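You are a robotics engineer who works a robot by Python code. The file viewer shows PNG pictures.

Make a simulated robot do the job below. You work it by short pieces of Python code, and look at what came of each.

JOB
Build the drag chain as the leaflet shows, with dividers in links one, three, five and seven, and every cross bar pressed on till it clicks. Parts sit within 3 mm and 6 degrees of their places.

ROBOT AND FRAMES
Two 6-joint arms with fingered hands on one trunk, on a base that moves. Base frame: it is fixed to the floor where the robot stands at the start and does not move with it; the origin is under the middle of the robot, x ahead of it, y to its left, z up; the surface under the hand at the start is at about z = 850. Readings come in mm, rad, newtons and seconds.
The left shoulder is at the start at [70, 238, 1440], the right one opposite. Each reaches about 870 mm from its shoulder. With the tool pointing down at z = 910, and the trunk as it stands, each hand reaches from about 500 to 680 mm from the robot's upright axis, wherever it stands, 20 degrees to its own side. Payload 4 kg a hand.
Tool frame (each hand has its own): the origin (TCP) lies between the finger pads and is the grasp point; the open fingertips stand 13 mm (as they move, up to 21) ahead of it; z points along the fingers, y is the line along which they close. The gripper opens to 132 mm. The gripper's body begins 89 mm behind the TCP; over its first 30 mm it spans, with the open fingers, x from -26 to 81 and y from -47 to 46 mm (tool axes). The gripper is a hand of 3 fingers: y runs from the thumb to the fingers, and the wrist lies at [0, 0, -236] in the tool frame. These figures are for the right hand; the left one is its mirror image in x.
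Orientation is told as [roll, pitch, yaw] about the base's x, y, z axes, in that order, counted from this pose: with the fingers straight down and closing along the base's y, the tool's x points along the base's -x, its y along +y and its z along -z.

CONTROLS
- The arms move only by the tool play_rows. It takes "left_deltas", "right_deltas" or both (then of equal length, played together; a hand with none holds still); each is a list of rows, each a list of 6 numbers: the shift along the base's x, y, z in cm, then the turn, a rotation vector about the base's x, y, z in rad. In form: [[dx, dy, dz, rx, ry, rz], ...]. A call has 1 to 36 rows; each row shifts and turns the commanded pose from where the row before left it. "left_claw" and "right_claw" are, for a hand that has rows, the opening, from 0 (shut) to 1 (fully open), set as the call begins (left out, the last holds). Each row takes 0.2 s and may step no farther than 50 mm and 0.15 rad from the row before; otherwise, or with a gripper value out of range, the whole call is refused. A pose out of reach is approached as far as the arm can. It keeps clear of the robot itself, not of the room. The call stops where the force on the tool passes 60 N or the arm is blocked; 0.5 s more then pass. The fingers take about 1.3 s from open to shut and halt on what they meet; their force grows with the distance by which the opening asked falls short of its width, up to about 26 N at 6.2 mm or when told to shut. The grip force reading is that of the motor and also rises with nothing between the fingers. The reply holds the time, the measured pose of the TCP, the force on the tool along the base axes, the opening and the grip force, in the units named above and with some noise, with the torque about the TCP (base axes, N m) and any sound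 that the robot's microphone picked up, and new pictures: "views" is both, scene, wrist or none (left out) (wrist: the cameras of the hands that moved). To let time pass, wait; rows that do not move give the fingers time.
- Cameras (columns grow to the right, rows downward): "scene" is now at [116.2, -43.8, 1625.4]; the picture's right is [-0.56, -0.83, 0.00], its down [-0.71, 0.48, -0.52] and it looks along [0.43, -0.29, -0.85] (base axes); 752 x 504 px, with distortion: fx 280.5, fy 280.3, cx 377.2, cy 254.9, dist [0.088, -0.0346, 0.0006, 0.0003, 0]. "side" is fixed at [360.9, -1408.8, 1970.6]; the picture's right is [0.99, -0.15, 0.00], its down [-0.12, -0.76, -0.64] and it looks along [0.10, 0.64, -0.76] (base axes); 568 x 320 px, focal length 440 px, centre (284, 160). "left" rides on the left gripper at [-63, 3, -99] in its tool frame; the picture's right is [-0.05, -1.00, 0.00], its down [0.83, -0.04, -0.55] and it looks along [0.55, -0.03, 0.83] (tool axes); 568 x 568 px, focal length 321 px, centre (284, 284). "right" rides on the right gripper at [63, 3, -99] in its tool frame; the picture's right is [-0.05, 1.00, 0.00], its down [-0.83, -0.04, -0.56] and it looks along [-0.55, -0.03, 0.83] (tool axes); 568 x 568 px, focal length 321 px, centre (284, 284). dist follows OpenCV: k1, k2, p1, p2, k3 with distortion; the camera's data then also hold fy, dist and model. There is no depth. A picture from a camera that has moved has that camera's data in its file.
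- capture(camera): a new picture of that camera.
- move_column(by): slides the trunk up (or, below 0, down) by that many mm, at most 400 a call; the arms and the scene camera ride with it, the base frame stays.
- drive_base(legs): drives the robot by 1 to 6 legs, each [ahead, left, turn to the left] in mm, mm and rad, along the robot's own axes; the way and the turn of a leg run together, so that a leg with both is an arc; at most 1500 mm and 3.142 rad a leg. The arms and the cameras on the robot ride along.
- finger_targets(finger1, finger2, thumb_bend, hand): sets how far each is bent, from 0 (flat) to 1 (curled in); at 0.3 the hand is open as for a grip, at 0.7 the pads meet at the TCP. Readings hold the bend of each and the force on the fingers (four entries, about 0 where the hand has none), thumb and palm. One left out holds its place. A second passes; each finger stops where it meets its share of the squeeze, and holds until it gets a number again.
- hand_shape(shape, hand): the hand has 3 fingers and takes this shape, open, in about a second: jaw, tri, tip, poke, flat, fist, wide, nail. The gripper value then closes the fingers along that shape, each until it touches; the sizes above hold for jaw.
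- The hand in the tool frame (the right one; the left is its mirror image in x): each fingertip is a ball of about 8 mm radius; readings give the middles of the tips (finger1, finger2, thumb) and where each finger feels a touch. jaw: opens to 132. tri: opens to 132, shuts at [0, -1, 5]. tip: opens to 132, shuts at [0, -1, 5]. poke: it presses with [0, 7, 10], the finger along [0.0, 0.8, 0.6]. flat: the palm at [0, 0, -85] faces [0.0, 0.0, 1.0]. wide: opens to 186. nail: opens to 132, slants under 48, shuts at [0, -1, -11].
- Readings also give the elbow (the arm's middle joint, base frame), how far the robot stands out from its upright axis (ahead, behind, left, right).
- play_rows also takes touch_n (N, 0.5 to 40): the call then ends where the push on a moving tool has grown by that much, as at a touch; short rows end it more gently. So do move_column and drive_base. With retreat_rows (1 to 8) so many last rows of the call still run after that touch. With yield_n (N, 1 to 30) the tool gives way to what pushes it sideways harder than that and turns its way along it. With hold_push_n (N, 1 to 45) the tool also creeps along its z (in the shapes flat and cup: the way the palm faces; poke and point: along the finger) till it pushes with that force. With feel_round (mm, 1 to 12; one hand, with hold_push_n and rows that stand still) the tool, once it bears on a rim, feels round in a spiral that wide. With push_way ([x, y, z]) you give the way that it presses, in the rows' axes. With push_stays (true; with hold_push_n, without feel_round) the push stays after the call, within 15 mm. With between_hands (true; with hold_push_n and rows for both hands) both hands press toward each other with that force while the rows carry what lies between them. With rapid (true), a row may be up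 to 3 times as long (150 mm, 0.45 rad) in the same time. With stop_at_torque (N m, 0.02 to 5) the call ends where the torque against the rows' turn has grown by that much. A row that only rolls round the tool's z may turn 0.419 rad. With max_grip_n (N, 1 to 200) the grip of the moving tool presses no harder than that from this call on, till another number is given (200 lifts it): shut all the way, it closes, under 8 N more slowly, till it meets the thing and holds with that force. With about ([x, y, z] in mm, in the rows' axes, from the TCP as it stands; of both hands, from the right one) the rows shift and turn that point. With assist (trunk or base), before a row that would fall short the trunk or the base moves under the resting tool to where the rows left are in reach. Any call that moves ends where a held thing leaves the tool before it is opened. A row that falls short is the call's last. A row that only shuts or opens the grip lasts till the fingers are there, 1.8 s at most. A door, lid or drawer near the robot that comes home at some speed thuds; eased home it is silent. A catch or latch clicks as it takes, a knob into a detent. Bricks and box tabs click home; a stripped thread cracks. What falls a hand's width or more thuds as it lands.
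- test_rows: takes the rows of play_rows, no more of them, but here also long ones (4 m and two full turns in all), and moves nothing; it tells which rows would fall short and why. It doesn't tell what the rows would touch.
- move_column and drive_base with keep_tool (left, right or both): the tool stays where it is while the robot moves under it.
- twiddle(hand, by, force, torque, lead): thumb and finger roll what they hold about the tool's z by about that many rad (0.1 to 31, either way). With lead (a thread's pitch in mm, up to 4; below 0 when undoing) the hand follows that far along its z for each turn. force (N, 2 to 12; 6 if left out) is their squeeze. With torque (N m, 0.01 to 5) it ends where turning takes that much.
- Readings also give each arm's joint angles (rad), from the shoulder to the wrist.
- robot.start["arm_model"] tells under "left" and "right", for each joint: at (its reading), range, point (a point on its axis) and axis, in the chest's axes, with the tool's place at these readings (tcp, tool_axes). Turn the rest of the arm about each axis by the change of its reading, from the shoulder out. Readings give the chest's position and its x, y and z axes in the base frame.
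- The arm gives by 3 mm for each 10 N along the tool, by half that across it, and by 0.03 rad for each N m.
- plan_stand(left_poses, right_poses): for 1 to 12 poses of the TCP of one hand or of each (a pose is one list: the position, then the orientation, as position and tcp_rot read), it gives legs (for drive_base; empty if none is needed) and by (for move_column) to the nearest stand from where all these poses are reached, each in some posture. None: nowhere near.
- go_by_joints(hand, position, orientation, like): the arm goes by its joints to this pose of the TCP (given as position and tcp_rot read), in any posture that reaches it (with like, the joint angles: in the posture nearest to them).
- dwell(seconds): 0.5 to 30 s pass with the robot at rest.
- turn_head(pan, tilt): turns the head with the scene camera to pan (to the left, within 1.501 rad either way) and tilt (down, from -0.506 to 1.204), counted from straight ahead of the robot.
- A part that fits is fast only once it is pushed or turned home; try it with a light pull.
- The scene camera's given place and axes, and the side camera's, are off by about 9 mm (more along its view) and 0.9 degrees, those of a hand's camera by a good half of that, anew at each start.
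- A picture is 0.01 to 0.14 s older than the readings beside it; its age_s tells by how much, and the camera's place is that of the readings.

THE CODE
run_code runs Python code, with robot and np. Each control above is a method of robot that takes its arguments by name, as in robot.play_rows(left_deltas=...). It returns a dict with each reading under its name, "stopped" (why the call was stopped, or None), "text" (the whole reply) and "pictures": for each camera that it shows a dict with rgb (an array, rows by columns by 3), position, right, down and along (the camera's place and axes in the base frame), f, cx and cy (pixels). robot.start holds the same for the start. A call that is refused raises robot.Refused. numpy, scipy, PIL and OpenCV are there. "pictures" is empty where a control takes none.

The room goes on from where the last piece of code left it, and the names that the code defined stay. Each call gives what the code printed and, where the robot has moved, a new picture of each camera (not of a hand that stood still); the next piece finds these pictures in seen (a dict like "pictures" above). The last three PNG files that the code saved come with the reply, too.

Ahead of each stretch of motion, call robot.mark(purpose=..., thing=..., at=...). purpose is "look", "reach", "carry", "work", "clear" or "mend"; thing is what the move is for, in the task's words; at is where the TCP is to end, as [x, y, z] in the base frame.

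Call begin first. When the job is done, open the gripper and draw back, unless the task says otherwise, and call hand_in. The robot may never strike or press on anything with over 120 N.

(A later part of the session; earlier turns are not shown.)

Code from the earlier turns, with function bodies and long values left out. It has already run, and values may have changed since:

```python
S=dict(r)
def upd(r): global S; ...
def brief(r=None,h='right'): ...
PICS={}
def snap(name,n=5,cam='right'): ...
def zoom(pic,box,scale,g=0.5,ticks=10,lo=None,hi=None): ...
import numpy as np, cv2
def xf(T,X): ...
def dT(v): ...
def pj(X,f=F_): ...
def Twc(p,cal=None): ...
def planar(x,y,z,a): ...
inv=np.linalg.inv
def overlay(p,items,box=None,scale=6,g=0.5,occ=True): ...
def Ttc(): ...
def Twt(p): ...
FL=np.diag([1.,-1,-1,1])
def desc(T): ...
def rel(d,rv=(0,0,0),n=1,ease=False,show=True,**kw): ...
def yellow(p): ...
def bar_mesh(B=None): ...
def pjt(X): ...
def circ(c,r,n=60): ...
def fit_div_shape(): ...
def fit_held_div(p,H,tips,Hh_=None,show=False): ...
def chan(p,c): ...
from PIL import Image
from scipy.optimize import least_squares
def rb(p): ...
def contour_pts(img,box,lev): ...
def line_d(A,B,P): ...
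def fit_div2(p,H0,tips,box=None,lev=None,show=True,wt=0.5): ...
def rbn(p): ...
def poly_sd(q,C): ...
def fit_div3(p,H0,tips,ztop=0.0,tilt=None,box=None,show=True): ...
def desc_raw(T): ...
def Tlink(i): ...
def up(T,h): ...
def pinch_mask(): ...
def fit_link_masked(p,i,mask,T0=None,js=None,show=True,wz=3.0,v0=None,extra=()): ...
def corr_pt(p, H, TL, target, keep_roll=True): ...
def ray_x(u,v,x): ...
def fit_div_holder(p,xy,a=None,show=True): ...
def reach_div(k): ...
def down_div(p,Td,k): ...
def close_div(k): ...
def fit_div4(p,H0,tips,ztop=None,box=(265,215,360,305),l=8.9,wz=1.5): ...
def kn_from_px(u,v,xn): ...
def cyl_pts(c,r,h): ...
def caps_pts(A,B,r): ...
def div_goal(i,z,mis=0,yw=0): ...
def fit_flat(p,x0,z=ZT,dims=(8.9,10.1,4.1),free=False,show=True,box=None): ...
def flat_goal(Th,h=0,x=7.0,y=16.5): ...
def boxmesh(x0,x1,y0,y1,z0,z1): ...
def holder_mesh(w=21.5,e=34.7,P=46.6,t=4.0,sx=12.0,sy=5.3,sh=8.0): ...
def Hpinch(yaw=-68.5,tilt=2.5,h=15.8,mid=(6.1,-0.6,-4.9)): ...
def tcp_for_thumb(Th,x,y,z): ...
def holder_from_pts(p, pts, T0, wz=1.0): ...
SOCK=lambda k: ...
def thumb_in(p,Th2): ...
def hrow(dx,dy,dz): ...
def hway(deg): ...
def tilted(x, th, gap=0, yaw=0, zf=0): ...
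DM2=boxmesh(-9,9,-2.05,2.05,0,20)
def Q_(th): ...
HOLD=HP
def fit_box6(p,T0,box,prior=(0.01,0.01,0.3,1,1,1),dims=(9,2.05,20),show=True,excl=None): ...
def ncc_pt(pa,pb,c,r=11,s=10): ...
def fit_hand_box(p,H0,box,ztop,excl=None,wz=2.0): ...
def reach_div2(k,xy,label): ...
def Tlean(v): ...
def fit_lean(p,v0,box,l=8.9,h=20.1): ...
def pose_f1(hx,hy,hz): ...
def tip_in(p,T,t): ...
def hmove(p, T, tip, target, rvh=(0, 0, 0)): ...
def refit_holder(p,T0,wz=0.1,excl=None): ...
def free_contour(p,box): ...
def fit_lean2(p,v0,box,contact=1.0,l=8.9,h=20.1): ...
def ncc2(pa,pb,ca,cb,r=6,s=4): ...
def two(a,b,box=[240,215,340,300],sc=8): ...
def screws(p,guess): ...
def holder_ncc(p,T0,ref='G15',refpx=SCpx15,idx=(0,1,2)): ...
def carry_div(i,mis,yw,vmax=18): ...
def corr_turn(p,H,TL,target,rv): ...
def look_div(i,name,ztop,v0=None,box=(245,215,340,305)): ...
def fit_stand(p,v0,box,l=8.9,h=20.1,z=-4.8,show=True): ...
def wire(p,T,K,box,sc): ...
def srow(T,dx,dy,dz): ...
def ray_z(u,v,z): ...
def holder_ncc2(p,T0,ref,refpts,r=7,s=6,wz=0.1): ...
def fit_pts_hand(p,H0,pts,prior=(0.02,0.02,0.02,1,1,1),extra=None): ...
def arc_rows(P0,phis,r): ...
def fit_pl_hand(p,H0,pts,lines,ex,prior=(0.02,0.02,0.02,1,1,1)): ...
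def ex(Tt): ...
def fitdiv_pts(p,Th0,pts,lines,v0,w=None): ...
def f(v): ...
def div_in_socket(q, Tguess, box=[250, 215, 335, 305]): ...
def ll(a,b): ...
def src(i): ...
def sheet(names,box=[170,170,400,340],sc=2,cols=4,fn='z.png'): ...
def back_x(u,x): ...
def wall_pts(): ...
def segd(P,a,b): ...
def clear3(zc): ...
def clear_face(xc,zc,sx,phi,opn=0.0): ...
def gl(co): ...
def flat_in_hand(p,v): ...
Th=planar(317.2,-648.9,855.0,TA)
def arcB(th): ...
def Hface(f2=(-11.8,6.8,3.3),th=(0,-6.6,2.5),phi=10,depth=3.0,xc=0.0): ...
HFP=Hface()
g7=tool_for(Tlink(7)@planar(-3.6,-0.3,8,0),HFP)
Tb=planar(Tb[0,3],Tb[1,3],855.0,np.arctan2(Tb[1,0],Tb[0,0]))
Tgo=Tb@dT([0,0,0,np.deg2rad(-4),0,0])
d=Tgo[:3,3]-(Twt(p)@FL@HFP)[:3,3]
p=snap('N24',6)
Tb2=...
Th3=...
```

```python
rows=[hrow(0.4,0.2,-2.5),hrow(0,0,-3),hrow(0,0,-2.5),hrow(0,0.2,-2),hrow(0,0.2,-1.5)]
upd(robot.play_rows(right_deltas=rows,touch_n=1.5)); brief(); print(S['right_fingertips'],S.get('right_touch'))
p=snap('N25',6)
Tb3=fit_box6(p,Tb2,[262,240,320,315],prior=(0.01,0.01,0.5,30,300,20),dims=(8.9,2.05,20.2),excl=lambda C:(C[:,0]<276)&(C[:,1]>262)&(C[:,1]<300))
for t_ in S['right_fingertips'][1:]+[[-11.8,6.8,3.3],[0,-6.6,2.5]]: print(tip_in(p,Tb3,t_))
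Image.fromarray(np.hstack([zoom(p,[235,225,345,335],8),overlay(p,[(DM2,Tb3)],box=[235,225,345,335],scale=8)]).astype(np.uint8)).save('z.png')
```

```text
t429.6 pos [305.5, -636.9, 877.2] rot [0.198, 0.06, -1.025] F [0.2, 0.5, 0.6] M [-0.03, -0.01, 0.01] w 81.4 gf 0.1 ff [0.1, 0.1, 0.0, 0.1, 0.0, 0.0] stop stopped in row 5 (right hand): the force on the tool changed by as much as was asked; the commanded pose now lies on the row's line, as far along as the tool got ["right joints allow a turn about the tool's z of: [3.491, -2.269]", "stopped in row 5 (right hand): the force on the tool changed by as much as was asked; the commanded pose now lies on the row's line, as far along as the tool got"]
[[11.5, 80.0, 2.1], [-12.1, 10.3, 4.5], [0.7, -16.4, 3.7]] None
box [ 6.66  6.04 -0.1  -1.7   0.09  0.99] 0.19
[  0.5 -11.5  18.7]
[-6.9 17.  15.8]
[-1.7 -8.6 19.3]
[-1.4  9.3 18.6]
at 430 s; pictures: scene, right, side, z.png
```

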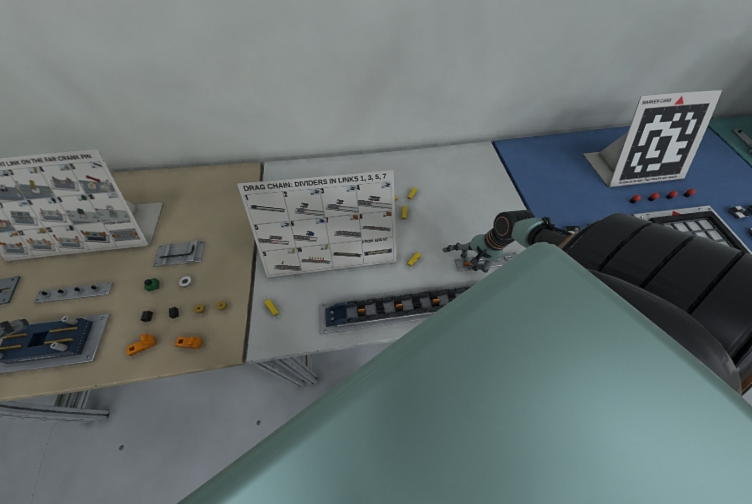

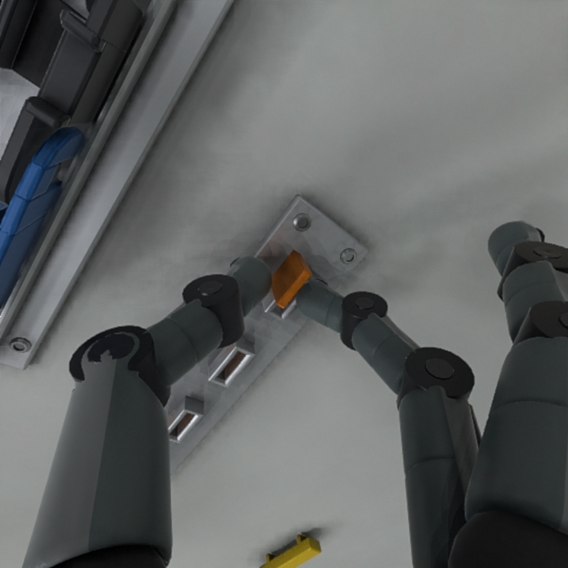

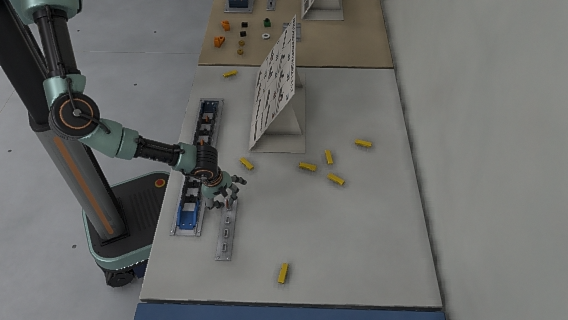

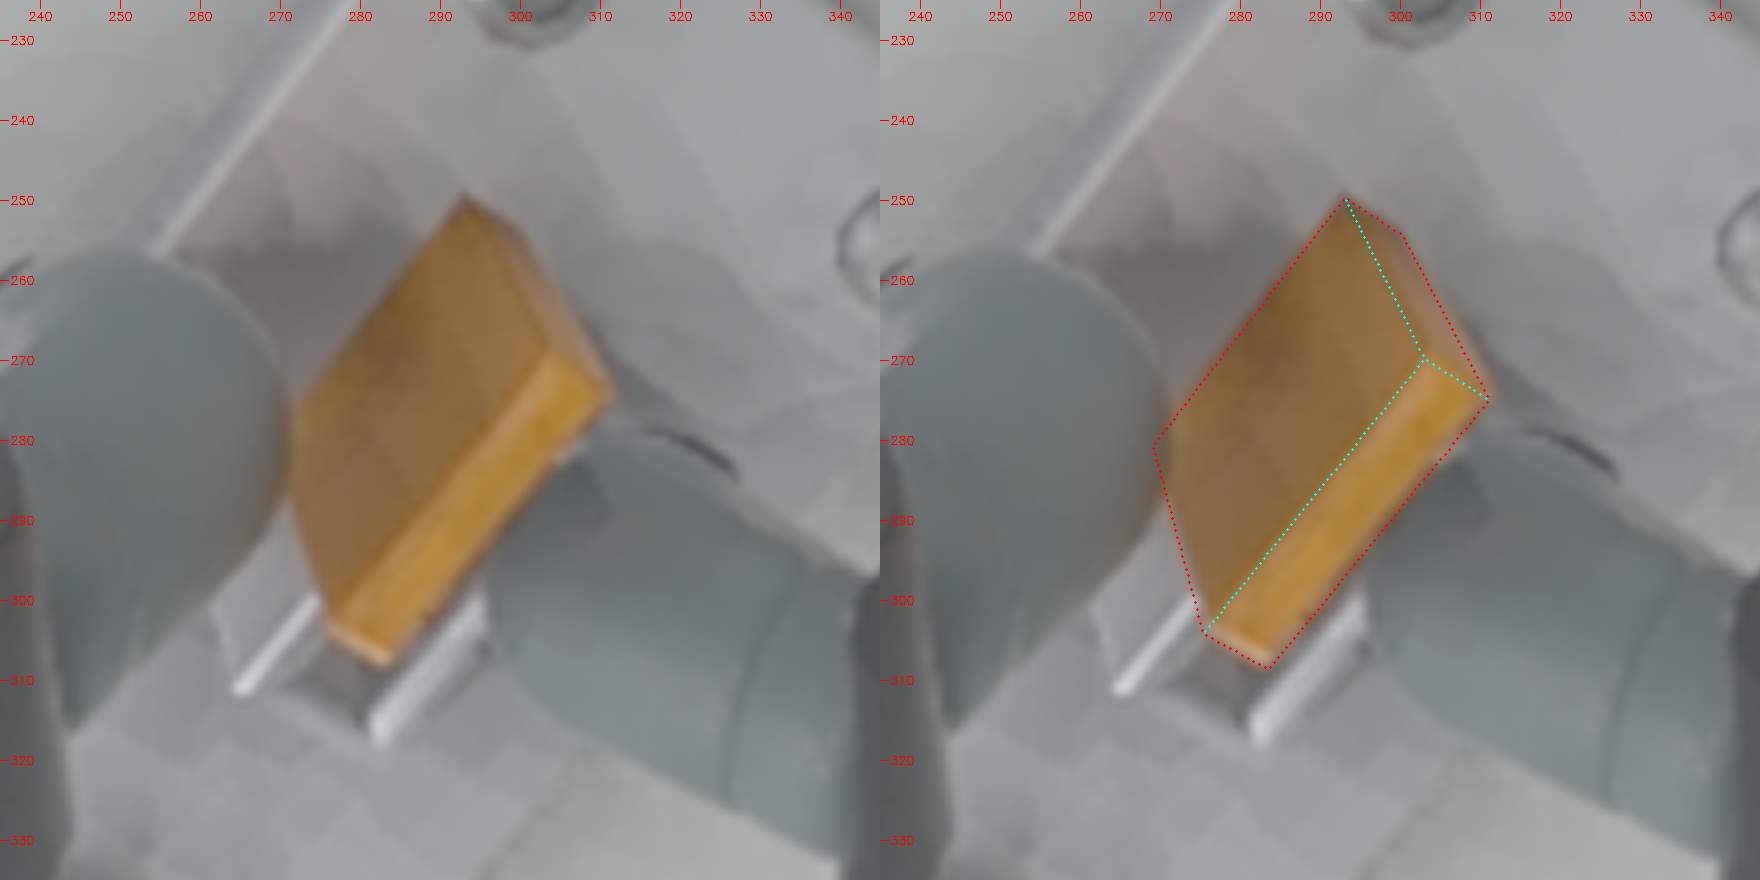

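```python
Pq=np.array([[28.5,13.85,1.5],[28.5,-13.85,1.5],[-12,5.3,8],[-12,-5.3,8]]+[[-46.6*k+sx*12,sy*5.3,8] for k in (1,2) for sx,sy in ((-1,1),(-1,-1),(1,-1))])
print(pj(xf(inv(Twc(p))@Th,Pq)).round(1))
Image.fromarray(np.hstack([zoom(p,[285,200,375,280],9,0.7),zoom(p,[160,335,265,450],6.27,0.7)[:720]]).astype(np.uint8)).save('z.png')
```

```text
[[302.9 220.3]
 [348.9 254.1]
 [263.6 308.5]
 [282.2 318.4]
 [207.  377.3]
 [225.6 384.4]
 [253.5 351.9]
 [159.5 435. ]
 [177.9 440.1]
 [201.5 412.5]]
at 430 s; pictures: z.png
```

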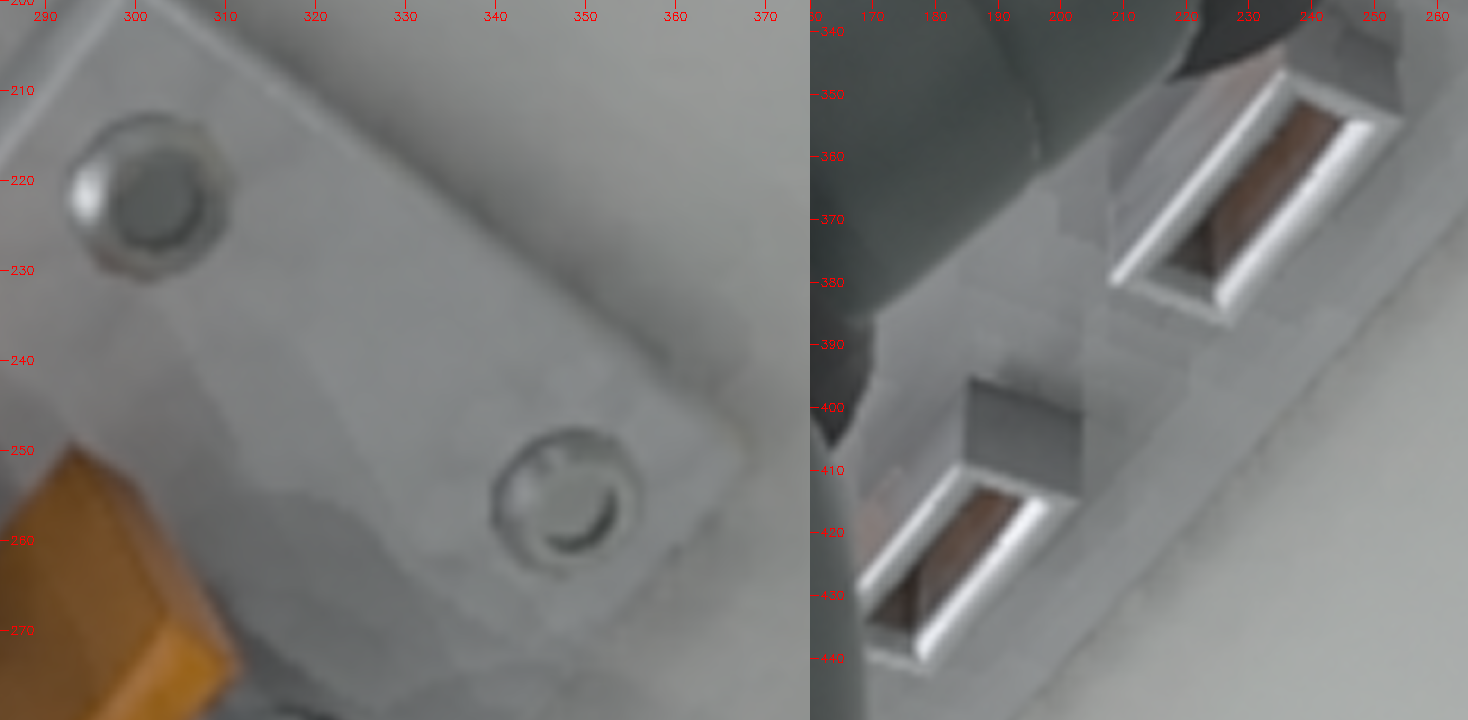

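```python
px=[(301.8,222.2),(348.2,255.7),(264,312),(282.3,319.7),(207.3,380),(226.7,386.8),(254.7,354.3),None,(178.7,442.5),(203,414.7)]
Th4=holder_from_pts(p,[(a,b) for a,b in zip(px,Pq) if a is not None],Th,wz=0.02)
Tb4=fit_box6(p,Th4@planar(7.2,7.4,0,0),[262,240,320,315],prior=(0.01,0.01,10,30,300,20),dims=(8.9,2.05,20.2),excl=lambda C:(C[:,0]<276)&(C[:,1]>262)&(C[:,1]<300))
print(desc(inv(Th4)@Tb4))
for t_ in S['right_fingertips'][1:]+[[-11.8,6.8,3.3],[0,-6.6,2.5]]: print(tip_in(p,Tb4,t_))
```

```text
holder [-0.71 -0.44  0.58  0.01] [ 0.7  0.5  0.6  0.3 -0.3 -1.1  0.1  1.   0.3 -0.3 -0.4 -0.1 -0.8 -0.1  0.3 -0.2 -0.6  0.1  0.   1.2]
box [ 6.88  6.36  0.58 -1.93  0.07  1.01] 0.2
[ 7.63  6.75 -0.   -1.93  0.07  0.66]
[  0.3 -11.9  17.9]
[-7.1 16.7 15.2]
[-1.9 -9.  18.5]
[-1.6  8.9 18. ]
at 430 s; pictures: none, as the robot has not moved
```

```python
upd(robot.play_rows(right_deltas=[hrow(0.8,0.4,-1.1)])); brief(); print(S['right_fingertips'],S.get('right_touch'))
upd(robot.finger_targets(thumb_bend=0.692,hand='right')); brief(); print(S['right_fingertips'],S['right_bend'],S.get('right_touch'))
p=snap('N26',6)
Tb5=fit_box6(p,Tb4,[262,240,320,318],prior=(0.01,0.01,1,30,300,20),dims=(8.9,2.05,20.2),excl=lambda C:(C[:,0]<287)&(C[:,1]>258)&(C[:,1]<302))
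for t_ in S['right_fingertips'][1:]+[[-11.8,6.8,3.3],[0,-6.6,2.5]]: print(tip_in(p,Tb5,t_))
Image.fromarray(np.hstack([zoom(p,[235,225,345,335],8),overlay(p,[(DM2,Tb5)],box=[235,225,345,335],scale=8)]).astype(np.uint8)).save('z.png')
```

```text
t430.3 pos [306.3, -636.2, 877.8] rot [0.2, 0.058, -1.027] F [1.4, -0.2, 3.2] M [-0.04, -0.05, 0.0] w 81.4 gf 1.3 ff [0.1, 3.1, 0.0, 0.1, 0.0, 0.0] stop None ["right joints allow a turn about the tool's z of: [3.491, -2.269]"]
[[11.5, 80.0, 2.1], [-12.1, 10.3, 4.5], [0.7, -16.4, 3.7]] [None, [-15.6, 7.6, 14.0], None]
t431.2 pos [307.0, -636.7, 877.2] rot [0.202, 0.056, -1.025] F [1.8, 0.2, 3.2] M [-0.04, -0.08, 0.01] w 76.6 gf 1.4 ff [0.1, 3.6, 0.1, 0.0, 0.0, 0.0] stop None []
[[11.5, 80.0, 2.1], [-11.8, 9.6, 5.8], [0.4, -11.5, 4.2]] [0.24, 0.69, 0.69] [None, [-14.7, 7.9, 14.9], None]
box [ 6.55  6.63  1.82 -1.27  0.08  0.52] 0.17
[  2.1 -10.5  17.9]
[-2.6 13.4 16.5]
[-0.2 -8.2 19.9]
[-0.   9.7 19. ]
at 431 s; pictures: scene, right, side, z.png
```

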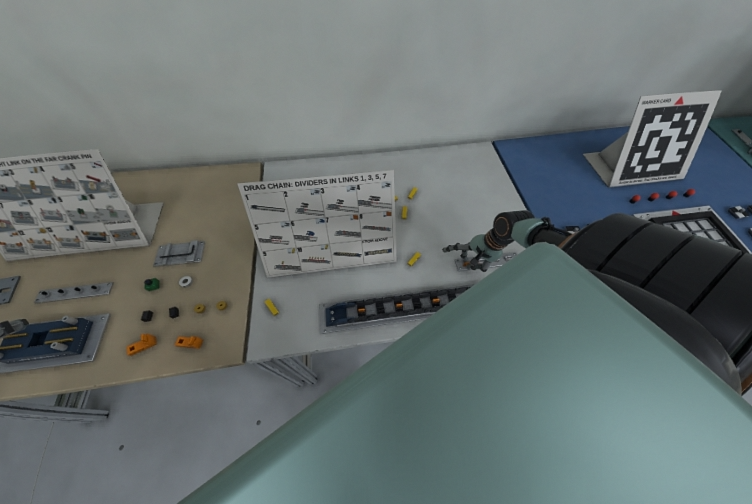

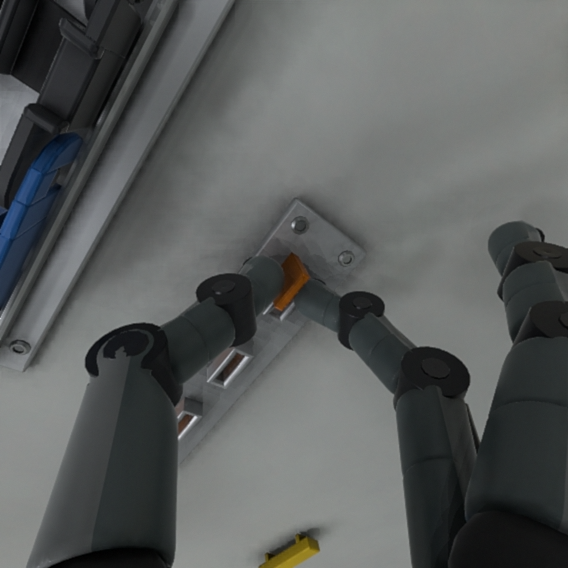

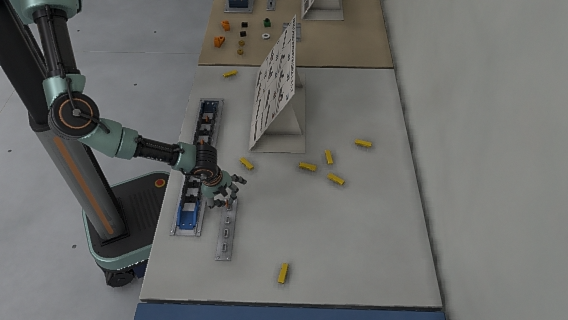

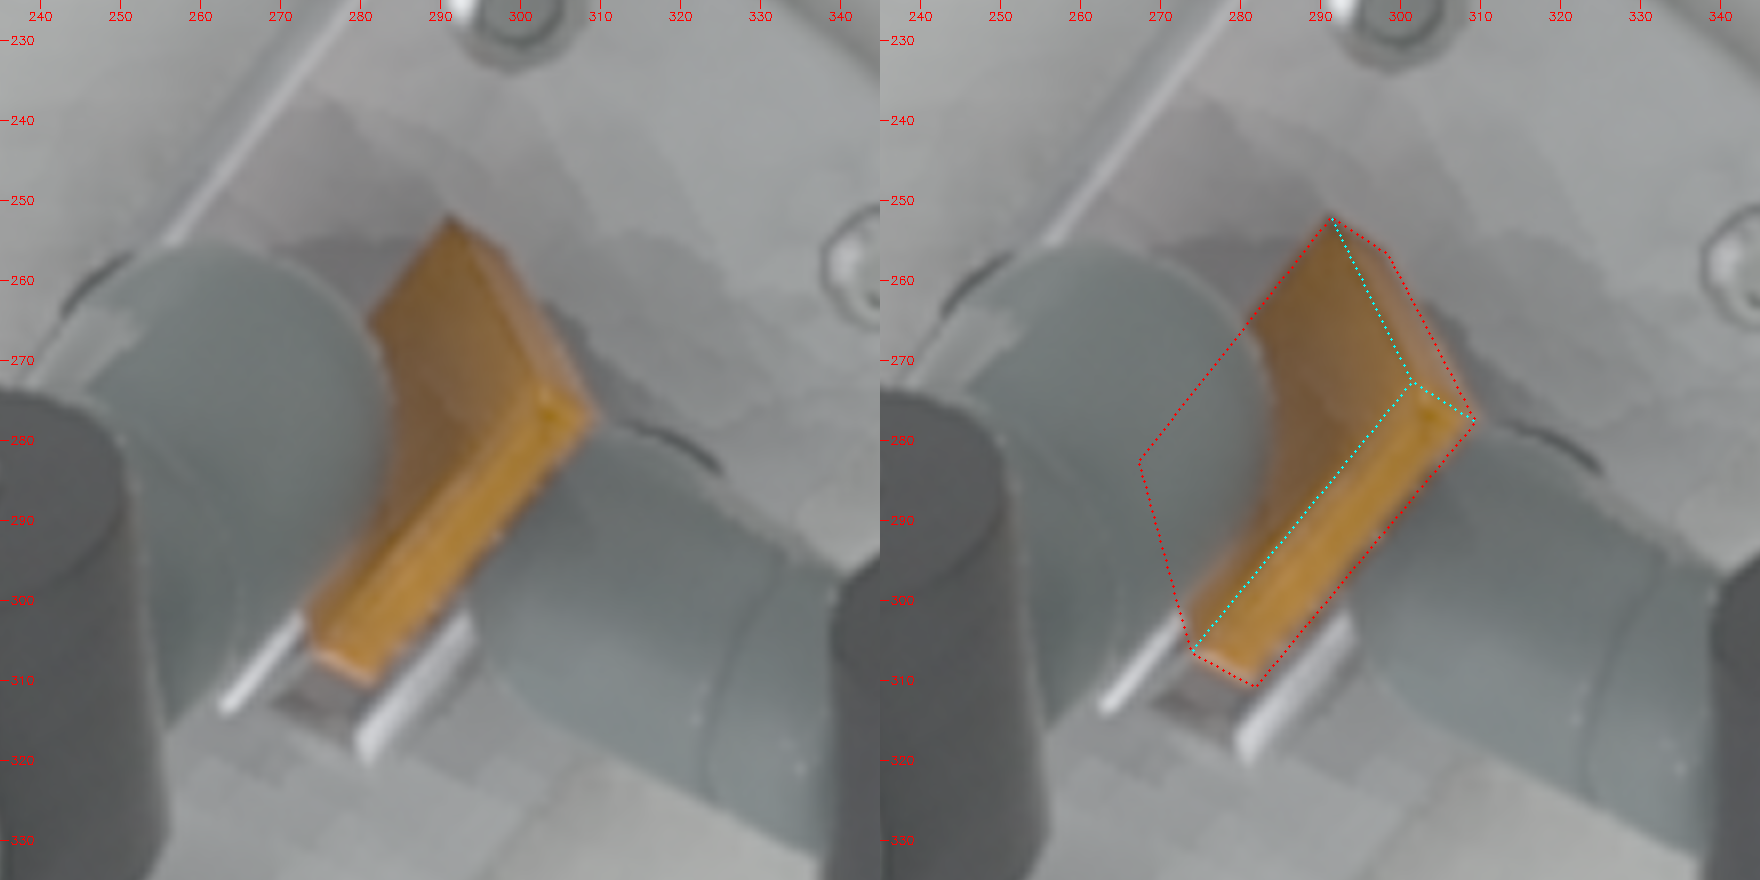

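```python
upd(robot.finger_targets(finger2=0.712,hand='right')); brief(); print(S['right_fingertips'],S['right_bend'],S.get('right_touch'))
p=snap('N27',6)
Image.fromarray(np.hstack([zoom(PICS['N26'],[235,225,345,335],8),zoom(p,[235,225,345,335],8)]).astype(np.uint8)).save('z.png')
```

```text
t432.5 pos [304.0, -633.9, 877.1] rot [0.2, 0.059, -1.026] F [0.2, -0.9, -0.1] M [0.0, 0.01, 0.0] w 76.7 gf 0.1 ff [0.0, 0.6, 0.1, 0.0, 0.0, 0.1] stop None []
[[11.5, 80.0, 2.1], [-12.6, 6.9, 4.5], [0.4, -11.5, 4.2]] [0.24, 0.71, 0.69] [None, [-7.1, 4.9, 12.3], None]
at 433 s; pictures: scene, side, z.png
```

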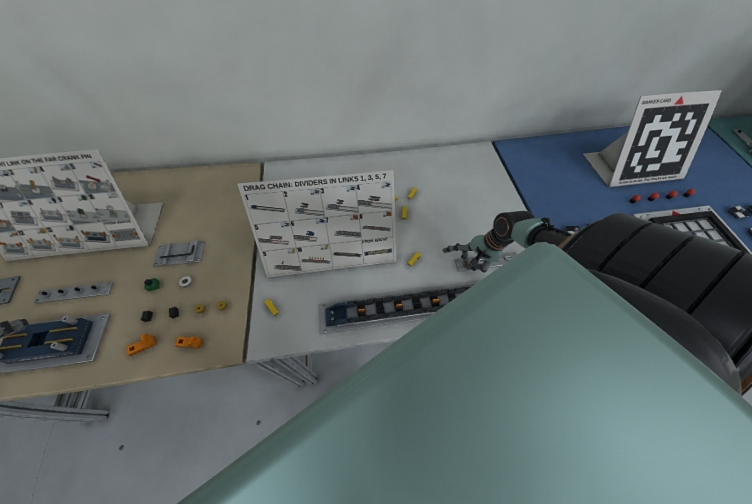

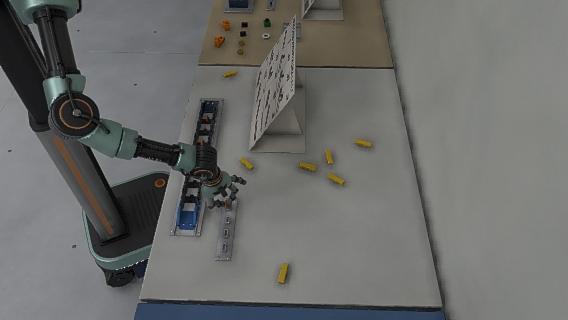

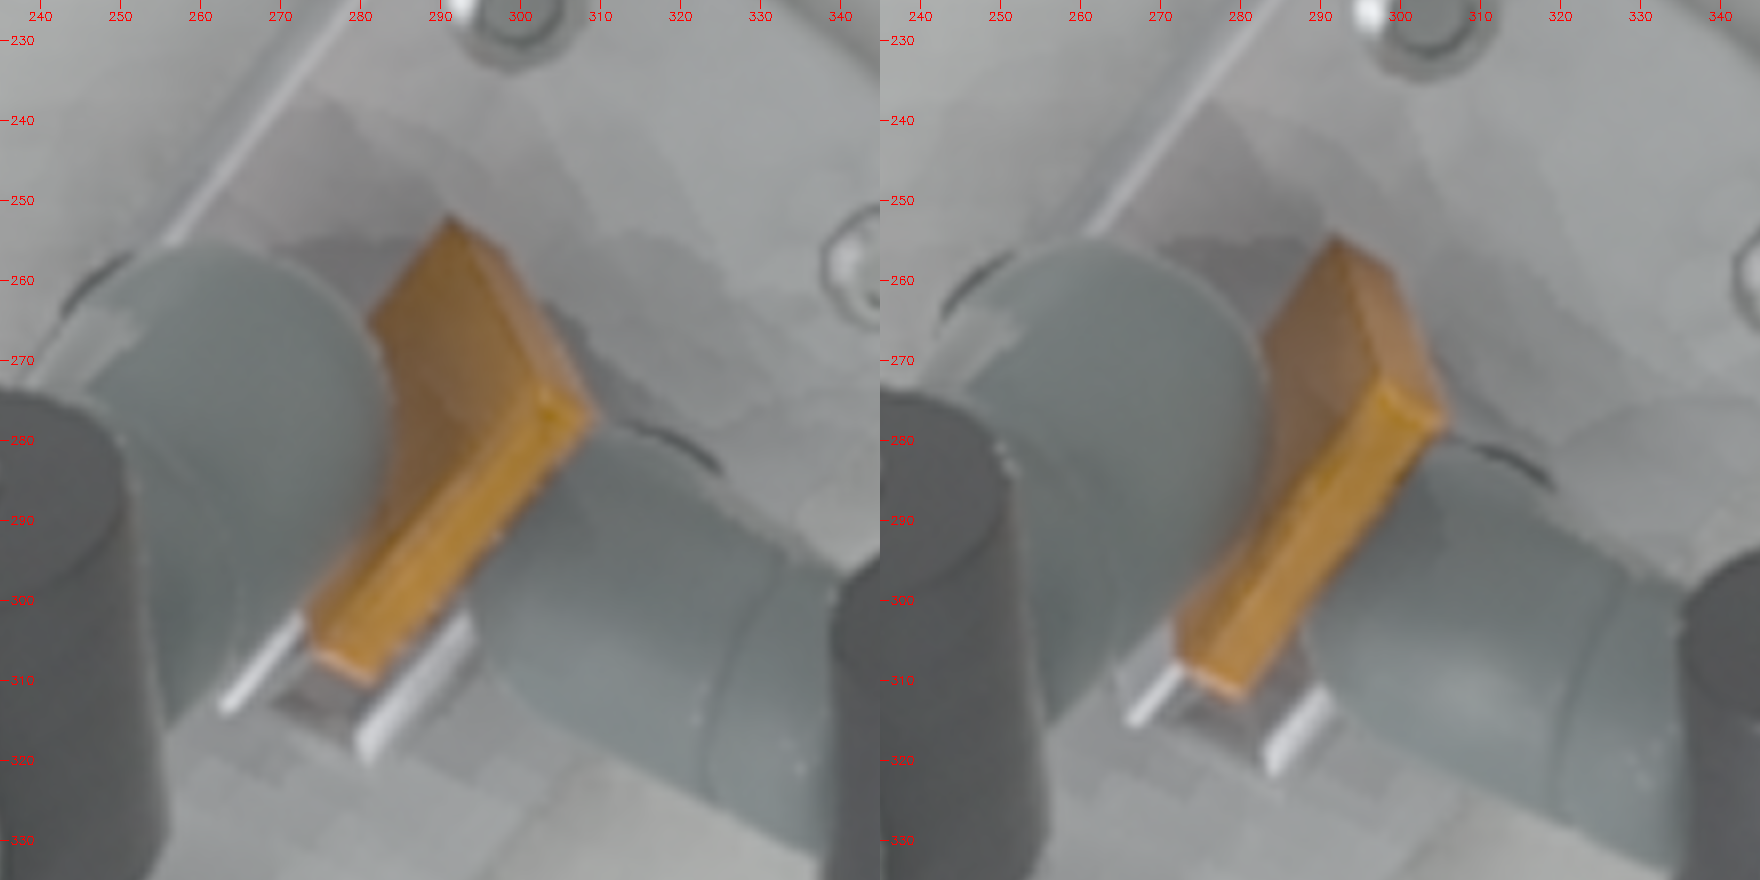

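```python
Th5=holder_from_pts(p,[((303.3,225.8),(28.5,13.85,1.5)),((350.8,259.7),(28.5,-13.85,1.5)),((265.5,315.5),(-12,5.3,8)),((284,323),(-12,-5.3,8))],Th4,wz=0.3)
Tb6=fit_box6(p,Th5@planar(7.2,8,0,0)@dT([0,0,0,-0.12,0,0]),[262,240,320,320],prior=(0.01,0.01,5,1,100,1),dims=(8.9,2.05,20.2),excl=lambda C:(C[:,0]<286)&(C[:,1]>263)&(C[:,1]<303))
print(desc(inv(Th5)@Tb6))
for t_ in S['right_fingertips'][1:]+[[-11.8,6.8,3.3],[0,-6.6,2.5]]: print(tip_in(p,Tb6,t_),tip_in(p,Th5,t_))
print(tip_in(p,Th5,[-7.1,4.9,12.3]))
Image.fromarray(overlay(p,[(DM2,Tb6)],box=[255,235,330,330],scale=10).astype(np.uint8)).save('z.png')
```

```text
holder [1.24 0.76 1.   0.  ] [ 0.7  0.4 -0.4 -0.5 -0.3 -1.  -0.1  1.1  0.3  0.2]
box [ 6.99  6.87  1.78 -9.1   0.93  4.38] 0.16
[ 6.52  6.5   0.19 -9.1   0.93  3.97]
[ -1.2 -10.2  14.9] [ 6.2 -1.2 16.5]
[-1.7 12.3 15.8] [ 4.1 21.  13.9]
[-0.8 -9.7 16.2] [ 6.5 -0.5 17.7]
[ 0.6  8.1 17.8] [ 6.6 17.3 16.5]
[10.3  3.   8.8]
at 433 s; pictures: z.png
```

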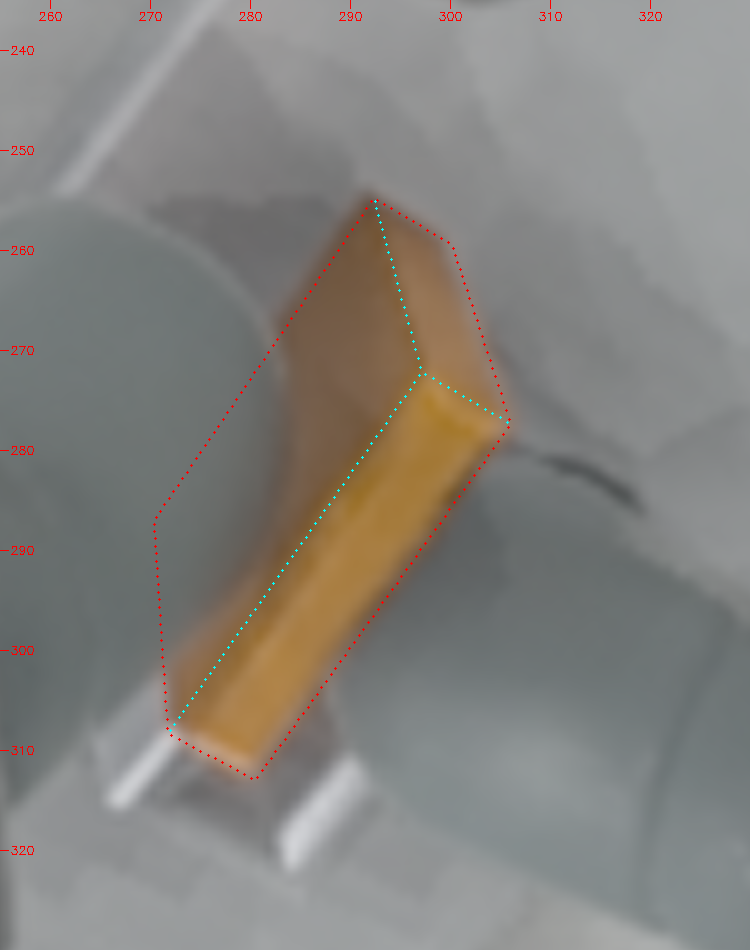

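```python
upd(robot.finger_targets(finger2=0.722,thumb_bend=0.735,hand='right')); brief(); print(S['right_fingertips'],S['right_bend'],S.get('right_touch'))
p=snap('N28',4)
Image.fromarray(np.hstack([zoom(PICS['N27'],[235,225,345,335],8),zoom(p,[235,225,345,335],8)]).astype(np.uint8)).save('z.png')
```

```text
t433.6 pos [303.9, -633.7, 877.0] rot [0.2, 0.059, -1.026] F [-1.2, 0.0, 0.4] M [0.01, 0.02, 0.0] w 70.6 gf 5.5 ff [0.0, 5.4, 0.1, 0.0, 5.4, 0.0] stop None []
[[11.5, 80.0, 2.1], [-12.6, 6.9, 4.5], [0.1, -4.9, 2.4]] [0.24, 0.71, 0.71] [None, [-7.8, 3.2, 4.1], [-4.6, 0.1, 3.8]]
at 434 s; pictures: scene, right, side, z.png
```

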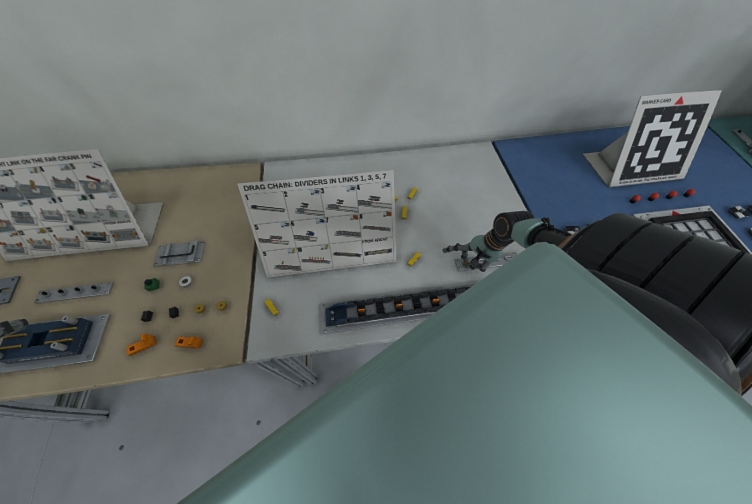

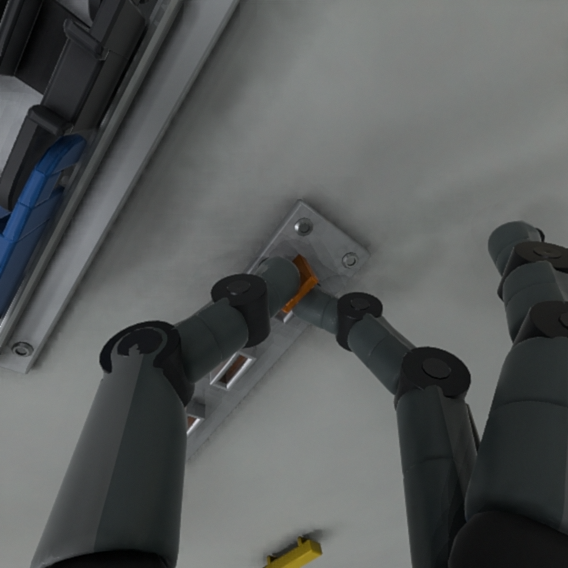

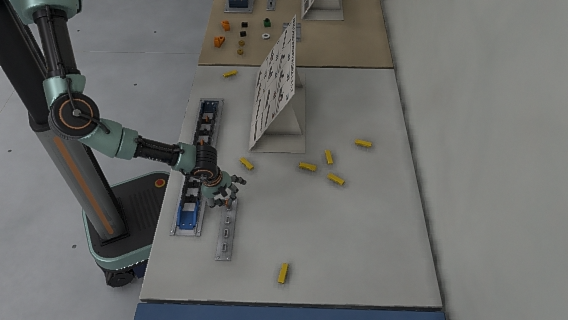

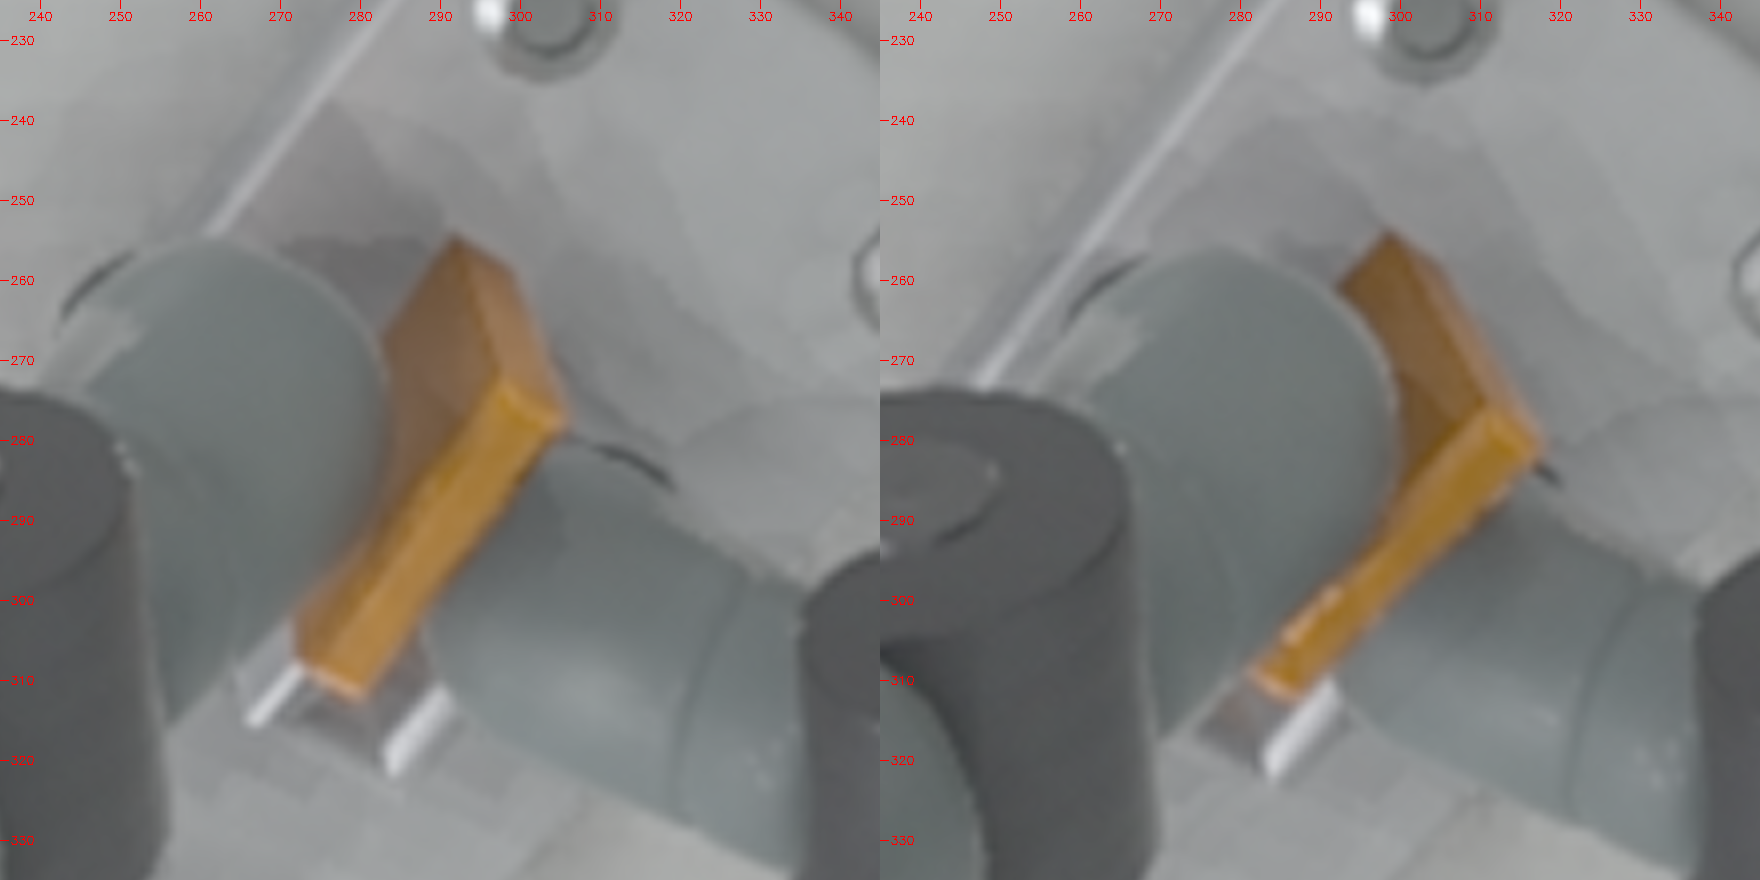

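```python
robot.mark(purpose='carry',thing='divider for link seven',at=list(map(float,g7[:3])))
upd(robot.play_rows(right_deltas=[hrow(0,0.5,2),hrow(0,0.5,5),hrow(0,0,6),hrow(0,0,5)])); brief(); print(S['right_fingertips'],S['right_bend'],S.get('right_touch'))
p=snap('N29',8)
Image.fromarray(np.hstack([zoom(PICS['N28'],[265,240,335,325],12),zoom(p,[265,240,335,325],12)]).astype(np.uint8)).save('z.png')
```

```text
t434.9 pos [303.7, -634.4, 893.2] rot [0.2, 0.059, -1.026] F [0.2, 0.9, 0.5] M [0.01, -0.01, 0.0] w 70.3 gf 5.1 ff [0.0, 5.1, 0.0, 0.0, 5.0, 0.0] stop None ["right joints allow a turn about the tool's z of: [3.491, -2.443]"]
[[11.5, 80.0, 2.1], [-12.6, 8.4, 4.5], [-0.7, -4.0, 2.6]] [0.24, 0.7, 0.72] [None, [-7.8, 3.9, 3.5], [-5.6, 0.8, 2.8]]
at 435 s; pictures: scene, right, side, z.png
```

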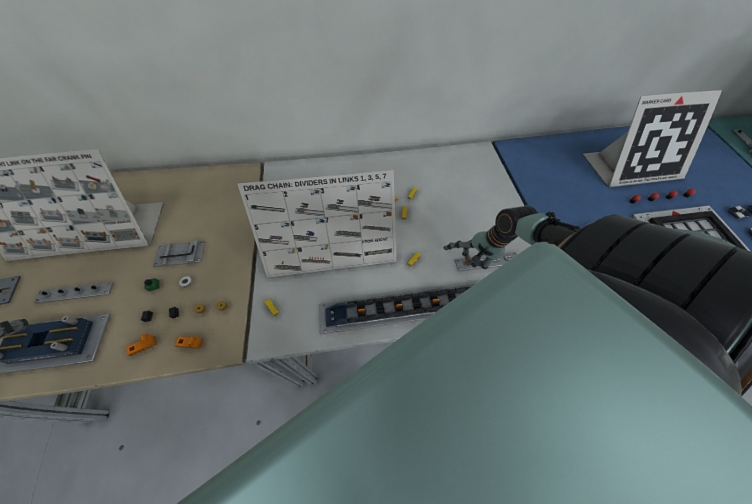

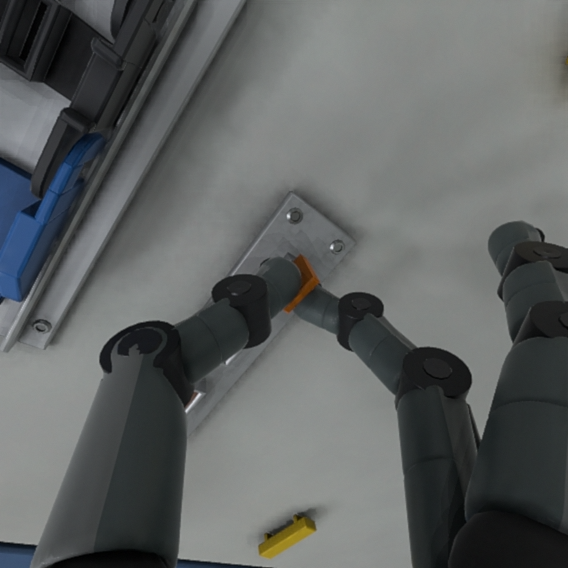

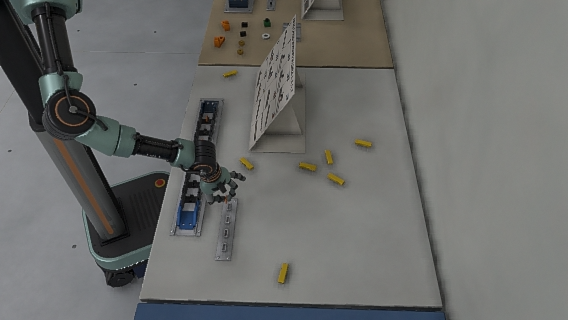

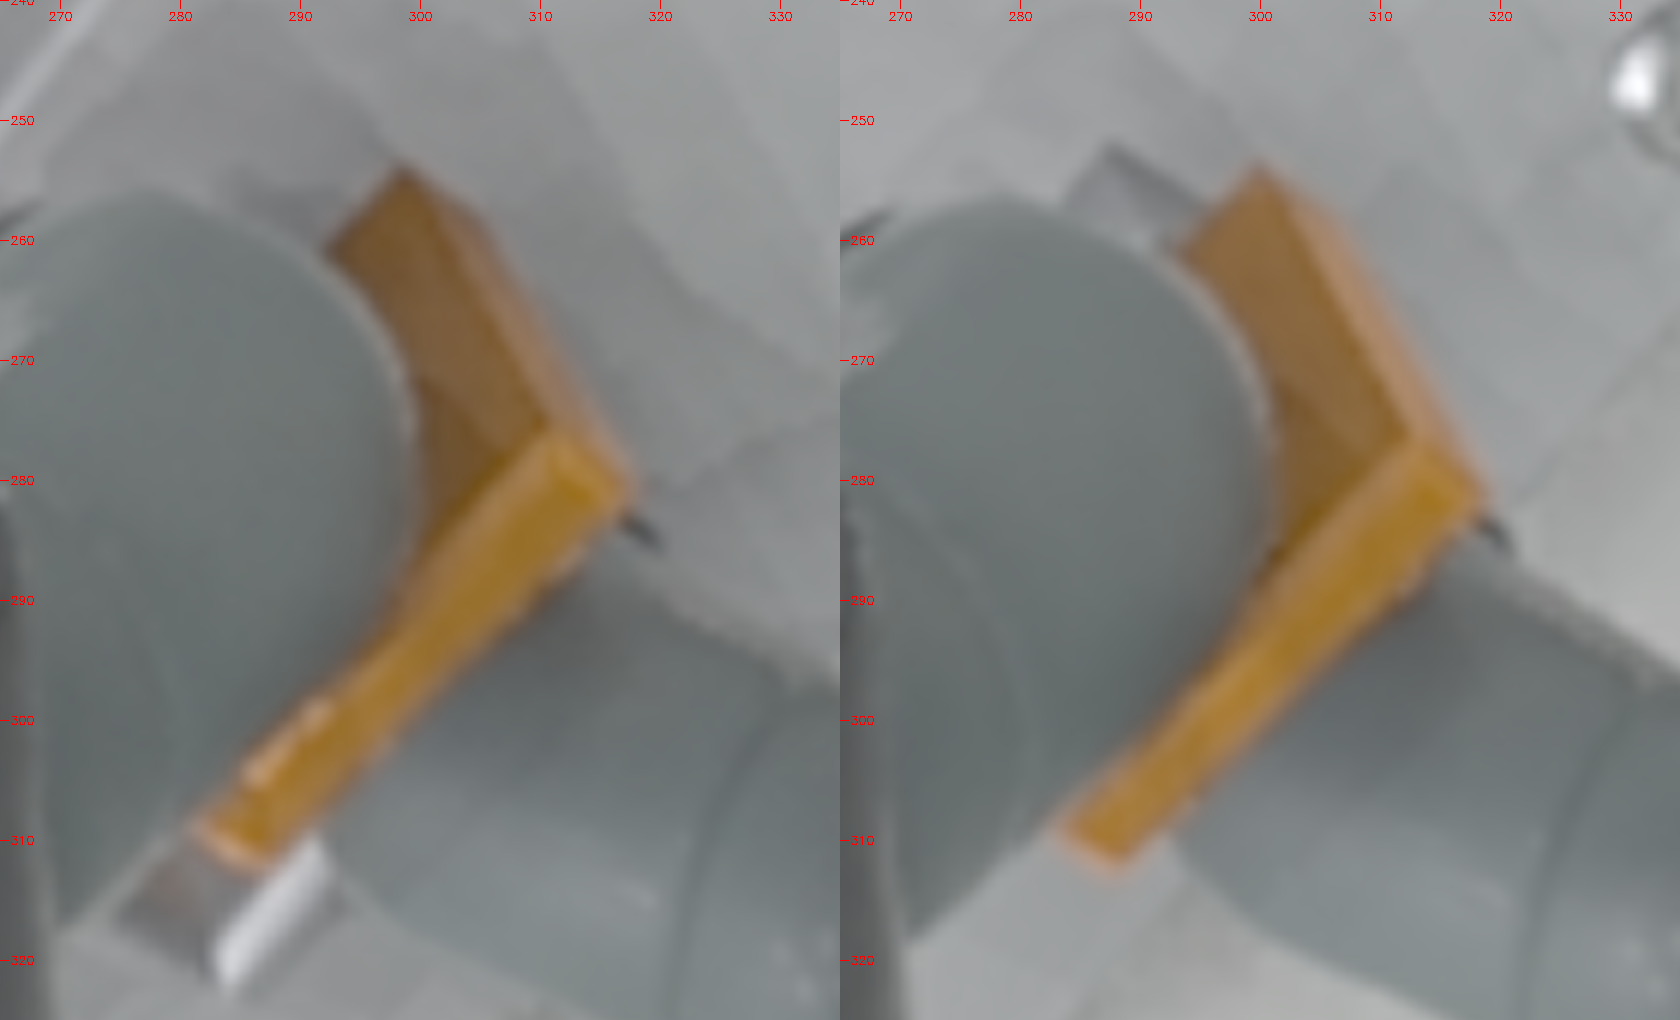

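```python
def fit_face(q,pts,lns,H0,tips,wl=1.0,zfoot=None):
    T0=inv(Ttc())@FL@H0; Tc=xf(inv(Ttc()),np.array([tips[1],tips[2]]))
    def f(v):
        T=T0@dT(v); r=[]
        for a,X in pts: r+=list(pj(xf(T,np.array([X],float)))[0]-a)
        for a,X,Y in lns:
            u,w=pj(xf(T,np.array([X,Y],float))); e=(w-u)/np.linalg.norm(w-u); r.append(e[0]*(a[1]-u[1])-e[1]*(a[0]-u[0]))
        L=xf(inv(T),Tc); r+=[(L[:,1].mean()-0.5)*0.6*wl,(L[0,0]-L[1,0])*0.3*wl,(L[0,2]-L[1,2])*0.3*wl]
        if zfoot is not None: r.append((xf(inv(zfoot)@Twc(q)@T,np.array([[0,0,0.]]))[0,2]-0.3)*1.0)
        return np.array(r)
    o=least_squares(f,np.zeros(6),x_scale=[1,1,1,.03,.03,.03]); T=T0@dT(o.x); H=FL@Ttc()@T
    print(desc(H),'tips',xf(inv(T),Tc).round(1).tolist(),o.fun.round(1)); return H
L_,T_,H_=8.9,2.05,20.2
pts28=[((298.5,253.3),(L_,T_,0)),((305.3,258),(L_,-T_,0)),((318.2,280.7),(L_,-T_,H_)),((310.8,275.3),(L_,T_,H_)),((280.5,308.8),(-L_,T_,H_)),((287,313.3),(-L_,-T_,H_))]
pts29=[((300,253.2),(L_,T_,0)),((306.5,258),(L_,-T_,0)),((319.5,281.3),(L_,-T_,H_)),((312.5,275.7),(L_,T_,H_)),((282,309),(-L_,T_,H_)),((288.3,313.7),(-L_,-T_,H_))]
q=PICS['N28']
Th6=holder_from_pts(q,[((303.3,225.8),(28.5,13.85,1.5)),((350.8,259.7),(28.5,-13.85,1.5)),((284,323),(-12,-5.3,8))],Th4,wz=0.3)
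Ha=fit_face(q,pts28,[((292.2,260.8),(L_,T_,0),(-L_,T_,0))],HFP,q['S']['right_fingertips'],zfoot=Th6); print(desc(inv(Th6)@Twt(q)@FL@Ha))
Hb=fit_face(q,pts28,[((292.2,260.8),(L_,T_,0),(-L_,T_,0))],HFP,q['S']['right_fingertips']); print(desc(inv(Th6)@Twt(q)@FL@Hb))
Hc=fit_face(p,pts29,[((293,260.6),(L_,T_,0),(-L_,T_,0))],HFP,S['right_fingertips'])
```

```text
holder [1.39 0.68 0.29 0.  ] [ 0.7  0.2 -0.6 -0.7 -0.2  0.5  0.1  0. ]
[ -6.94   0.23 -19.9    6.06  10.04 -43.97] tips [[-1.8, -7.4, 16.2], [-1.3, 10.1, 16.6]] [-0.   0.  -0.1  0.4 -0.2  0.4 -0.3  0.3 -0.3 -0.7  0.9 -0.4 -0.3  0.5 -0.2 -0.1  0.6]
[ 8.52  6.25  0.93  0.19 -0.32 -3.29]
[ -6.02   0.22 -18.28   5.6   10.36 -43.92] tips [[-2.3, -8.3, 14.5], [-1.7, 9.1, 15.0]] [ 0.  -0.1  0.1  0.3  0.1  0.2 -0.1  0.  -0.5 -0.3  0.7  0.1 -0.3 -0.1 -0.2 -0.2]
[ 8.94  7.03  2.58 -0.29  0.01 -3.27]
[ -6.09  -0.28 -18.55   6.33   9.84 -44.08] tips [[-1.4, -8.8, 15.1], [-1.8, 8.5, 15.0]] [-0.2 -0.1  0.   0.2  0.3  0.1 -0.3  0.3 -0.6 -0.3  0.8 -0.2  0.  -0.4  0.1  0. ]
at 435 s; pictures: none, as the robot has not moved
```

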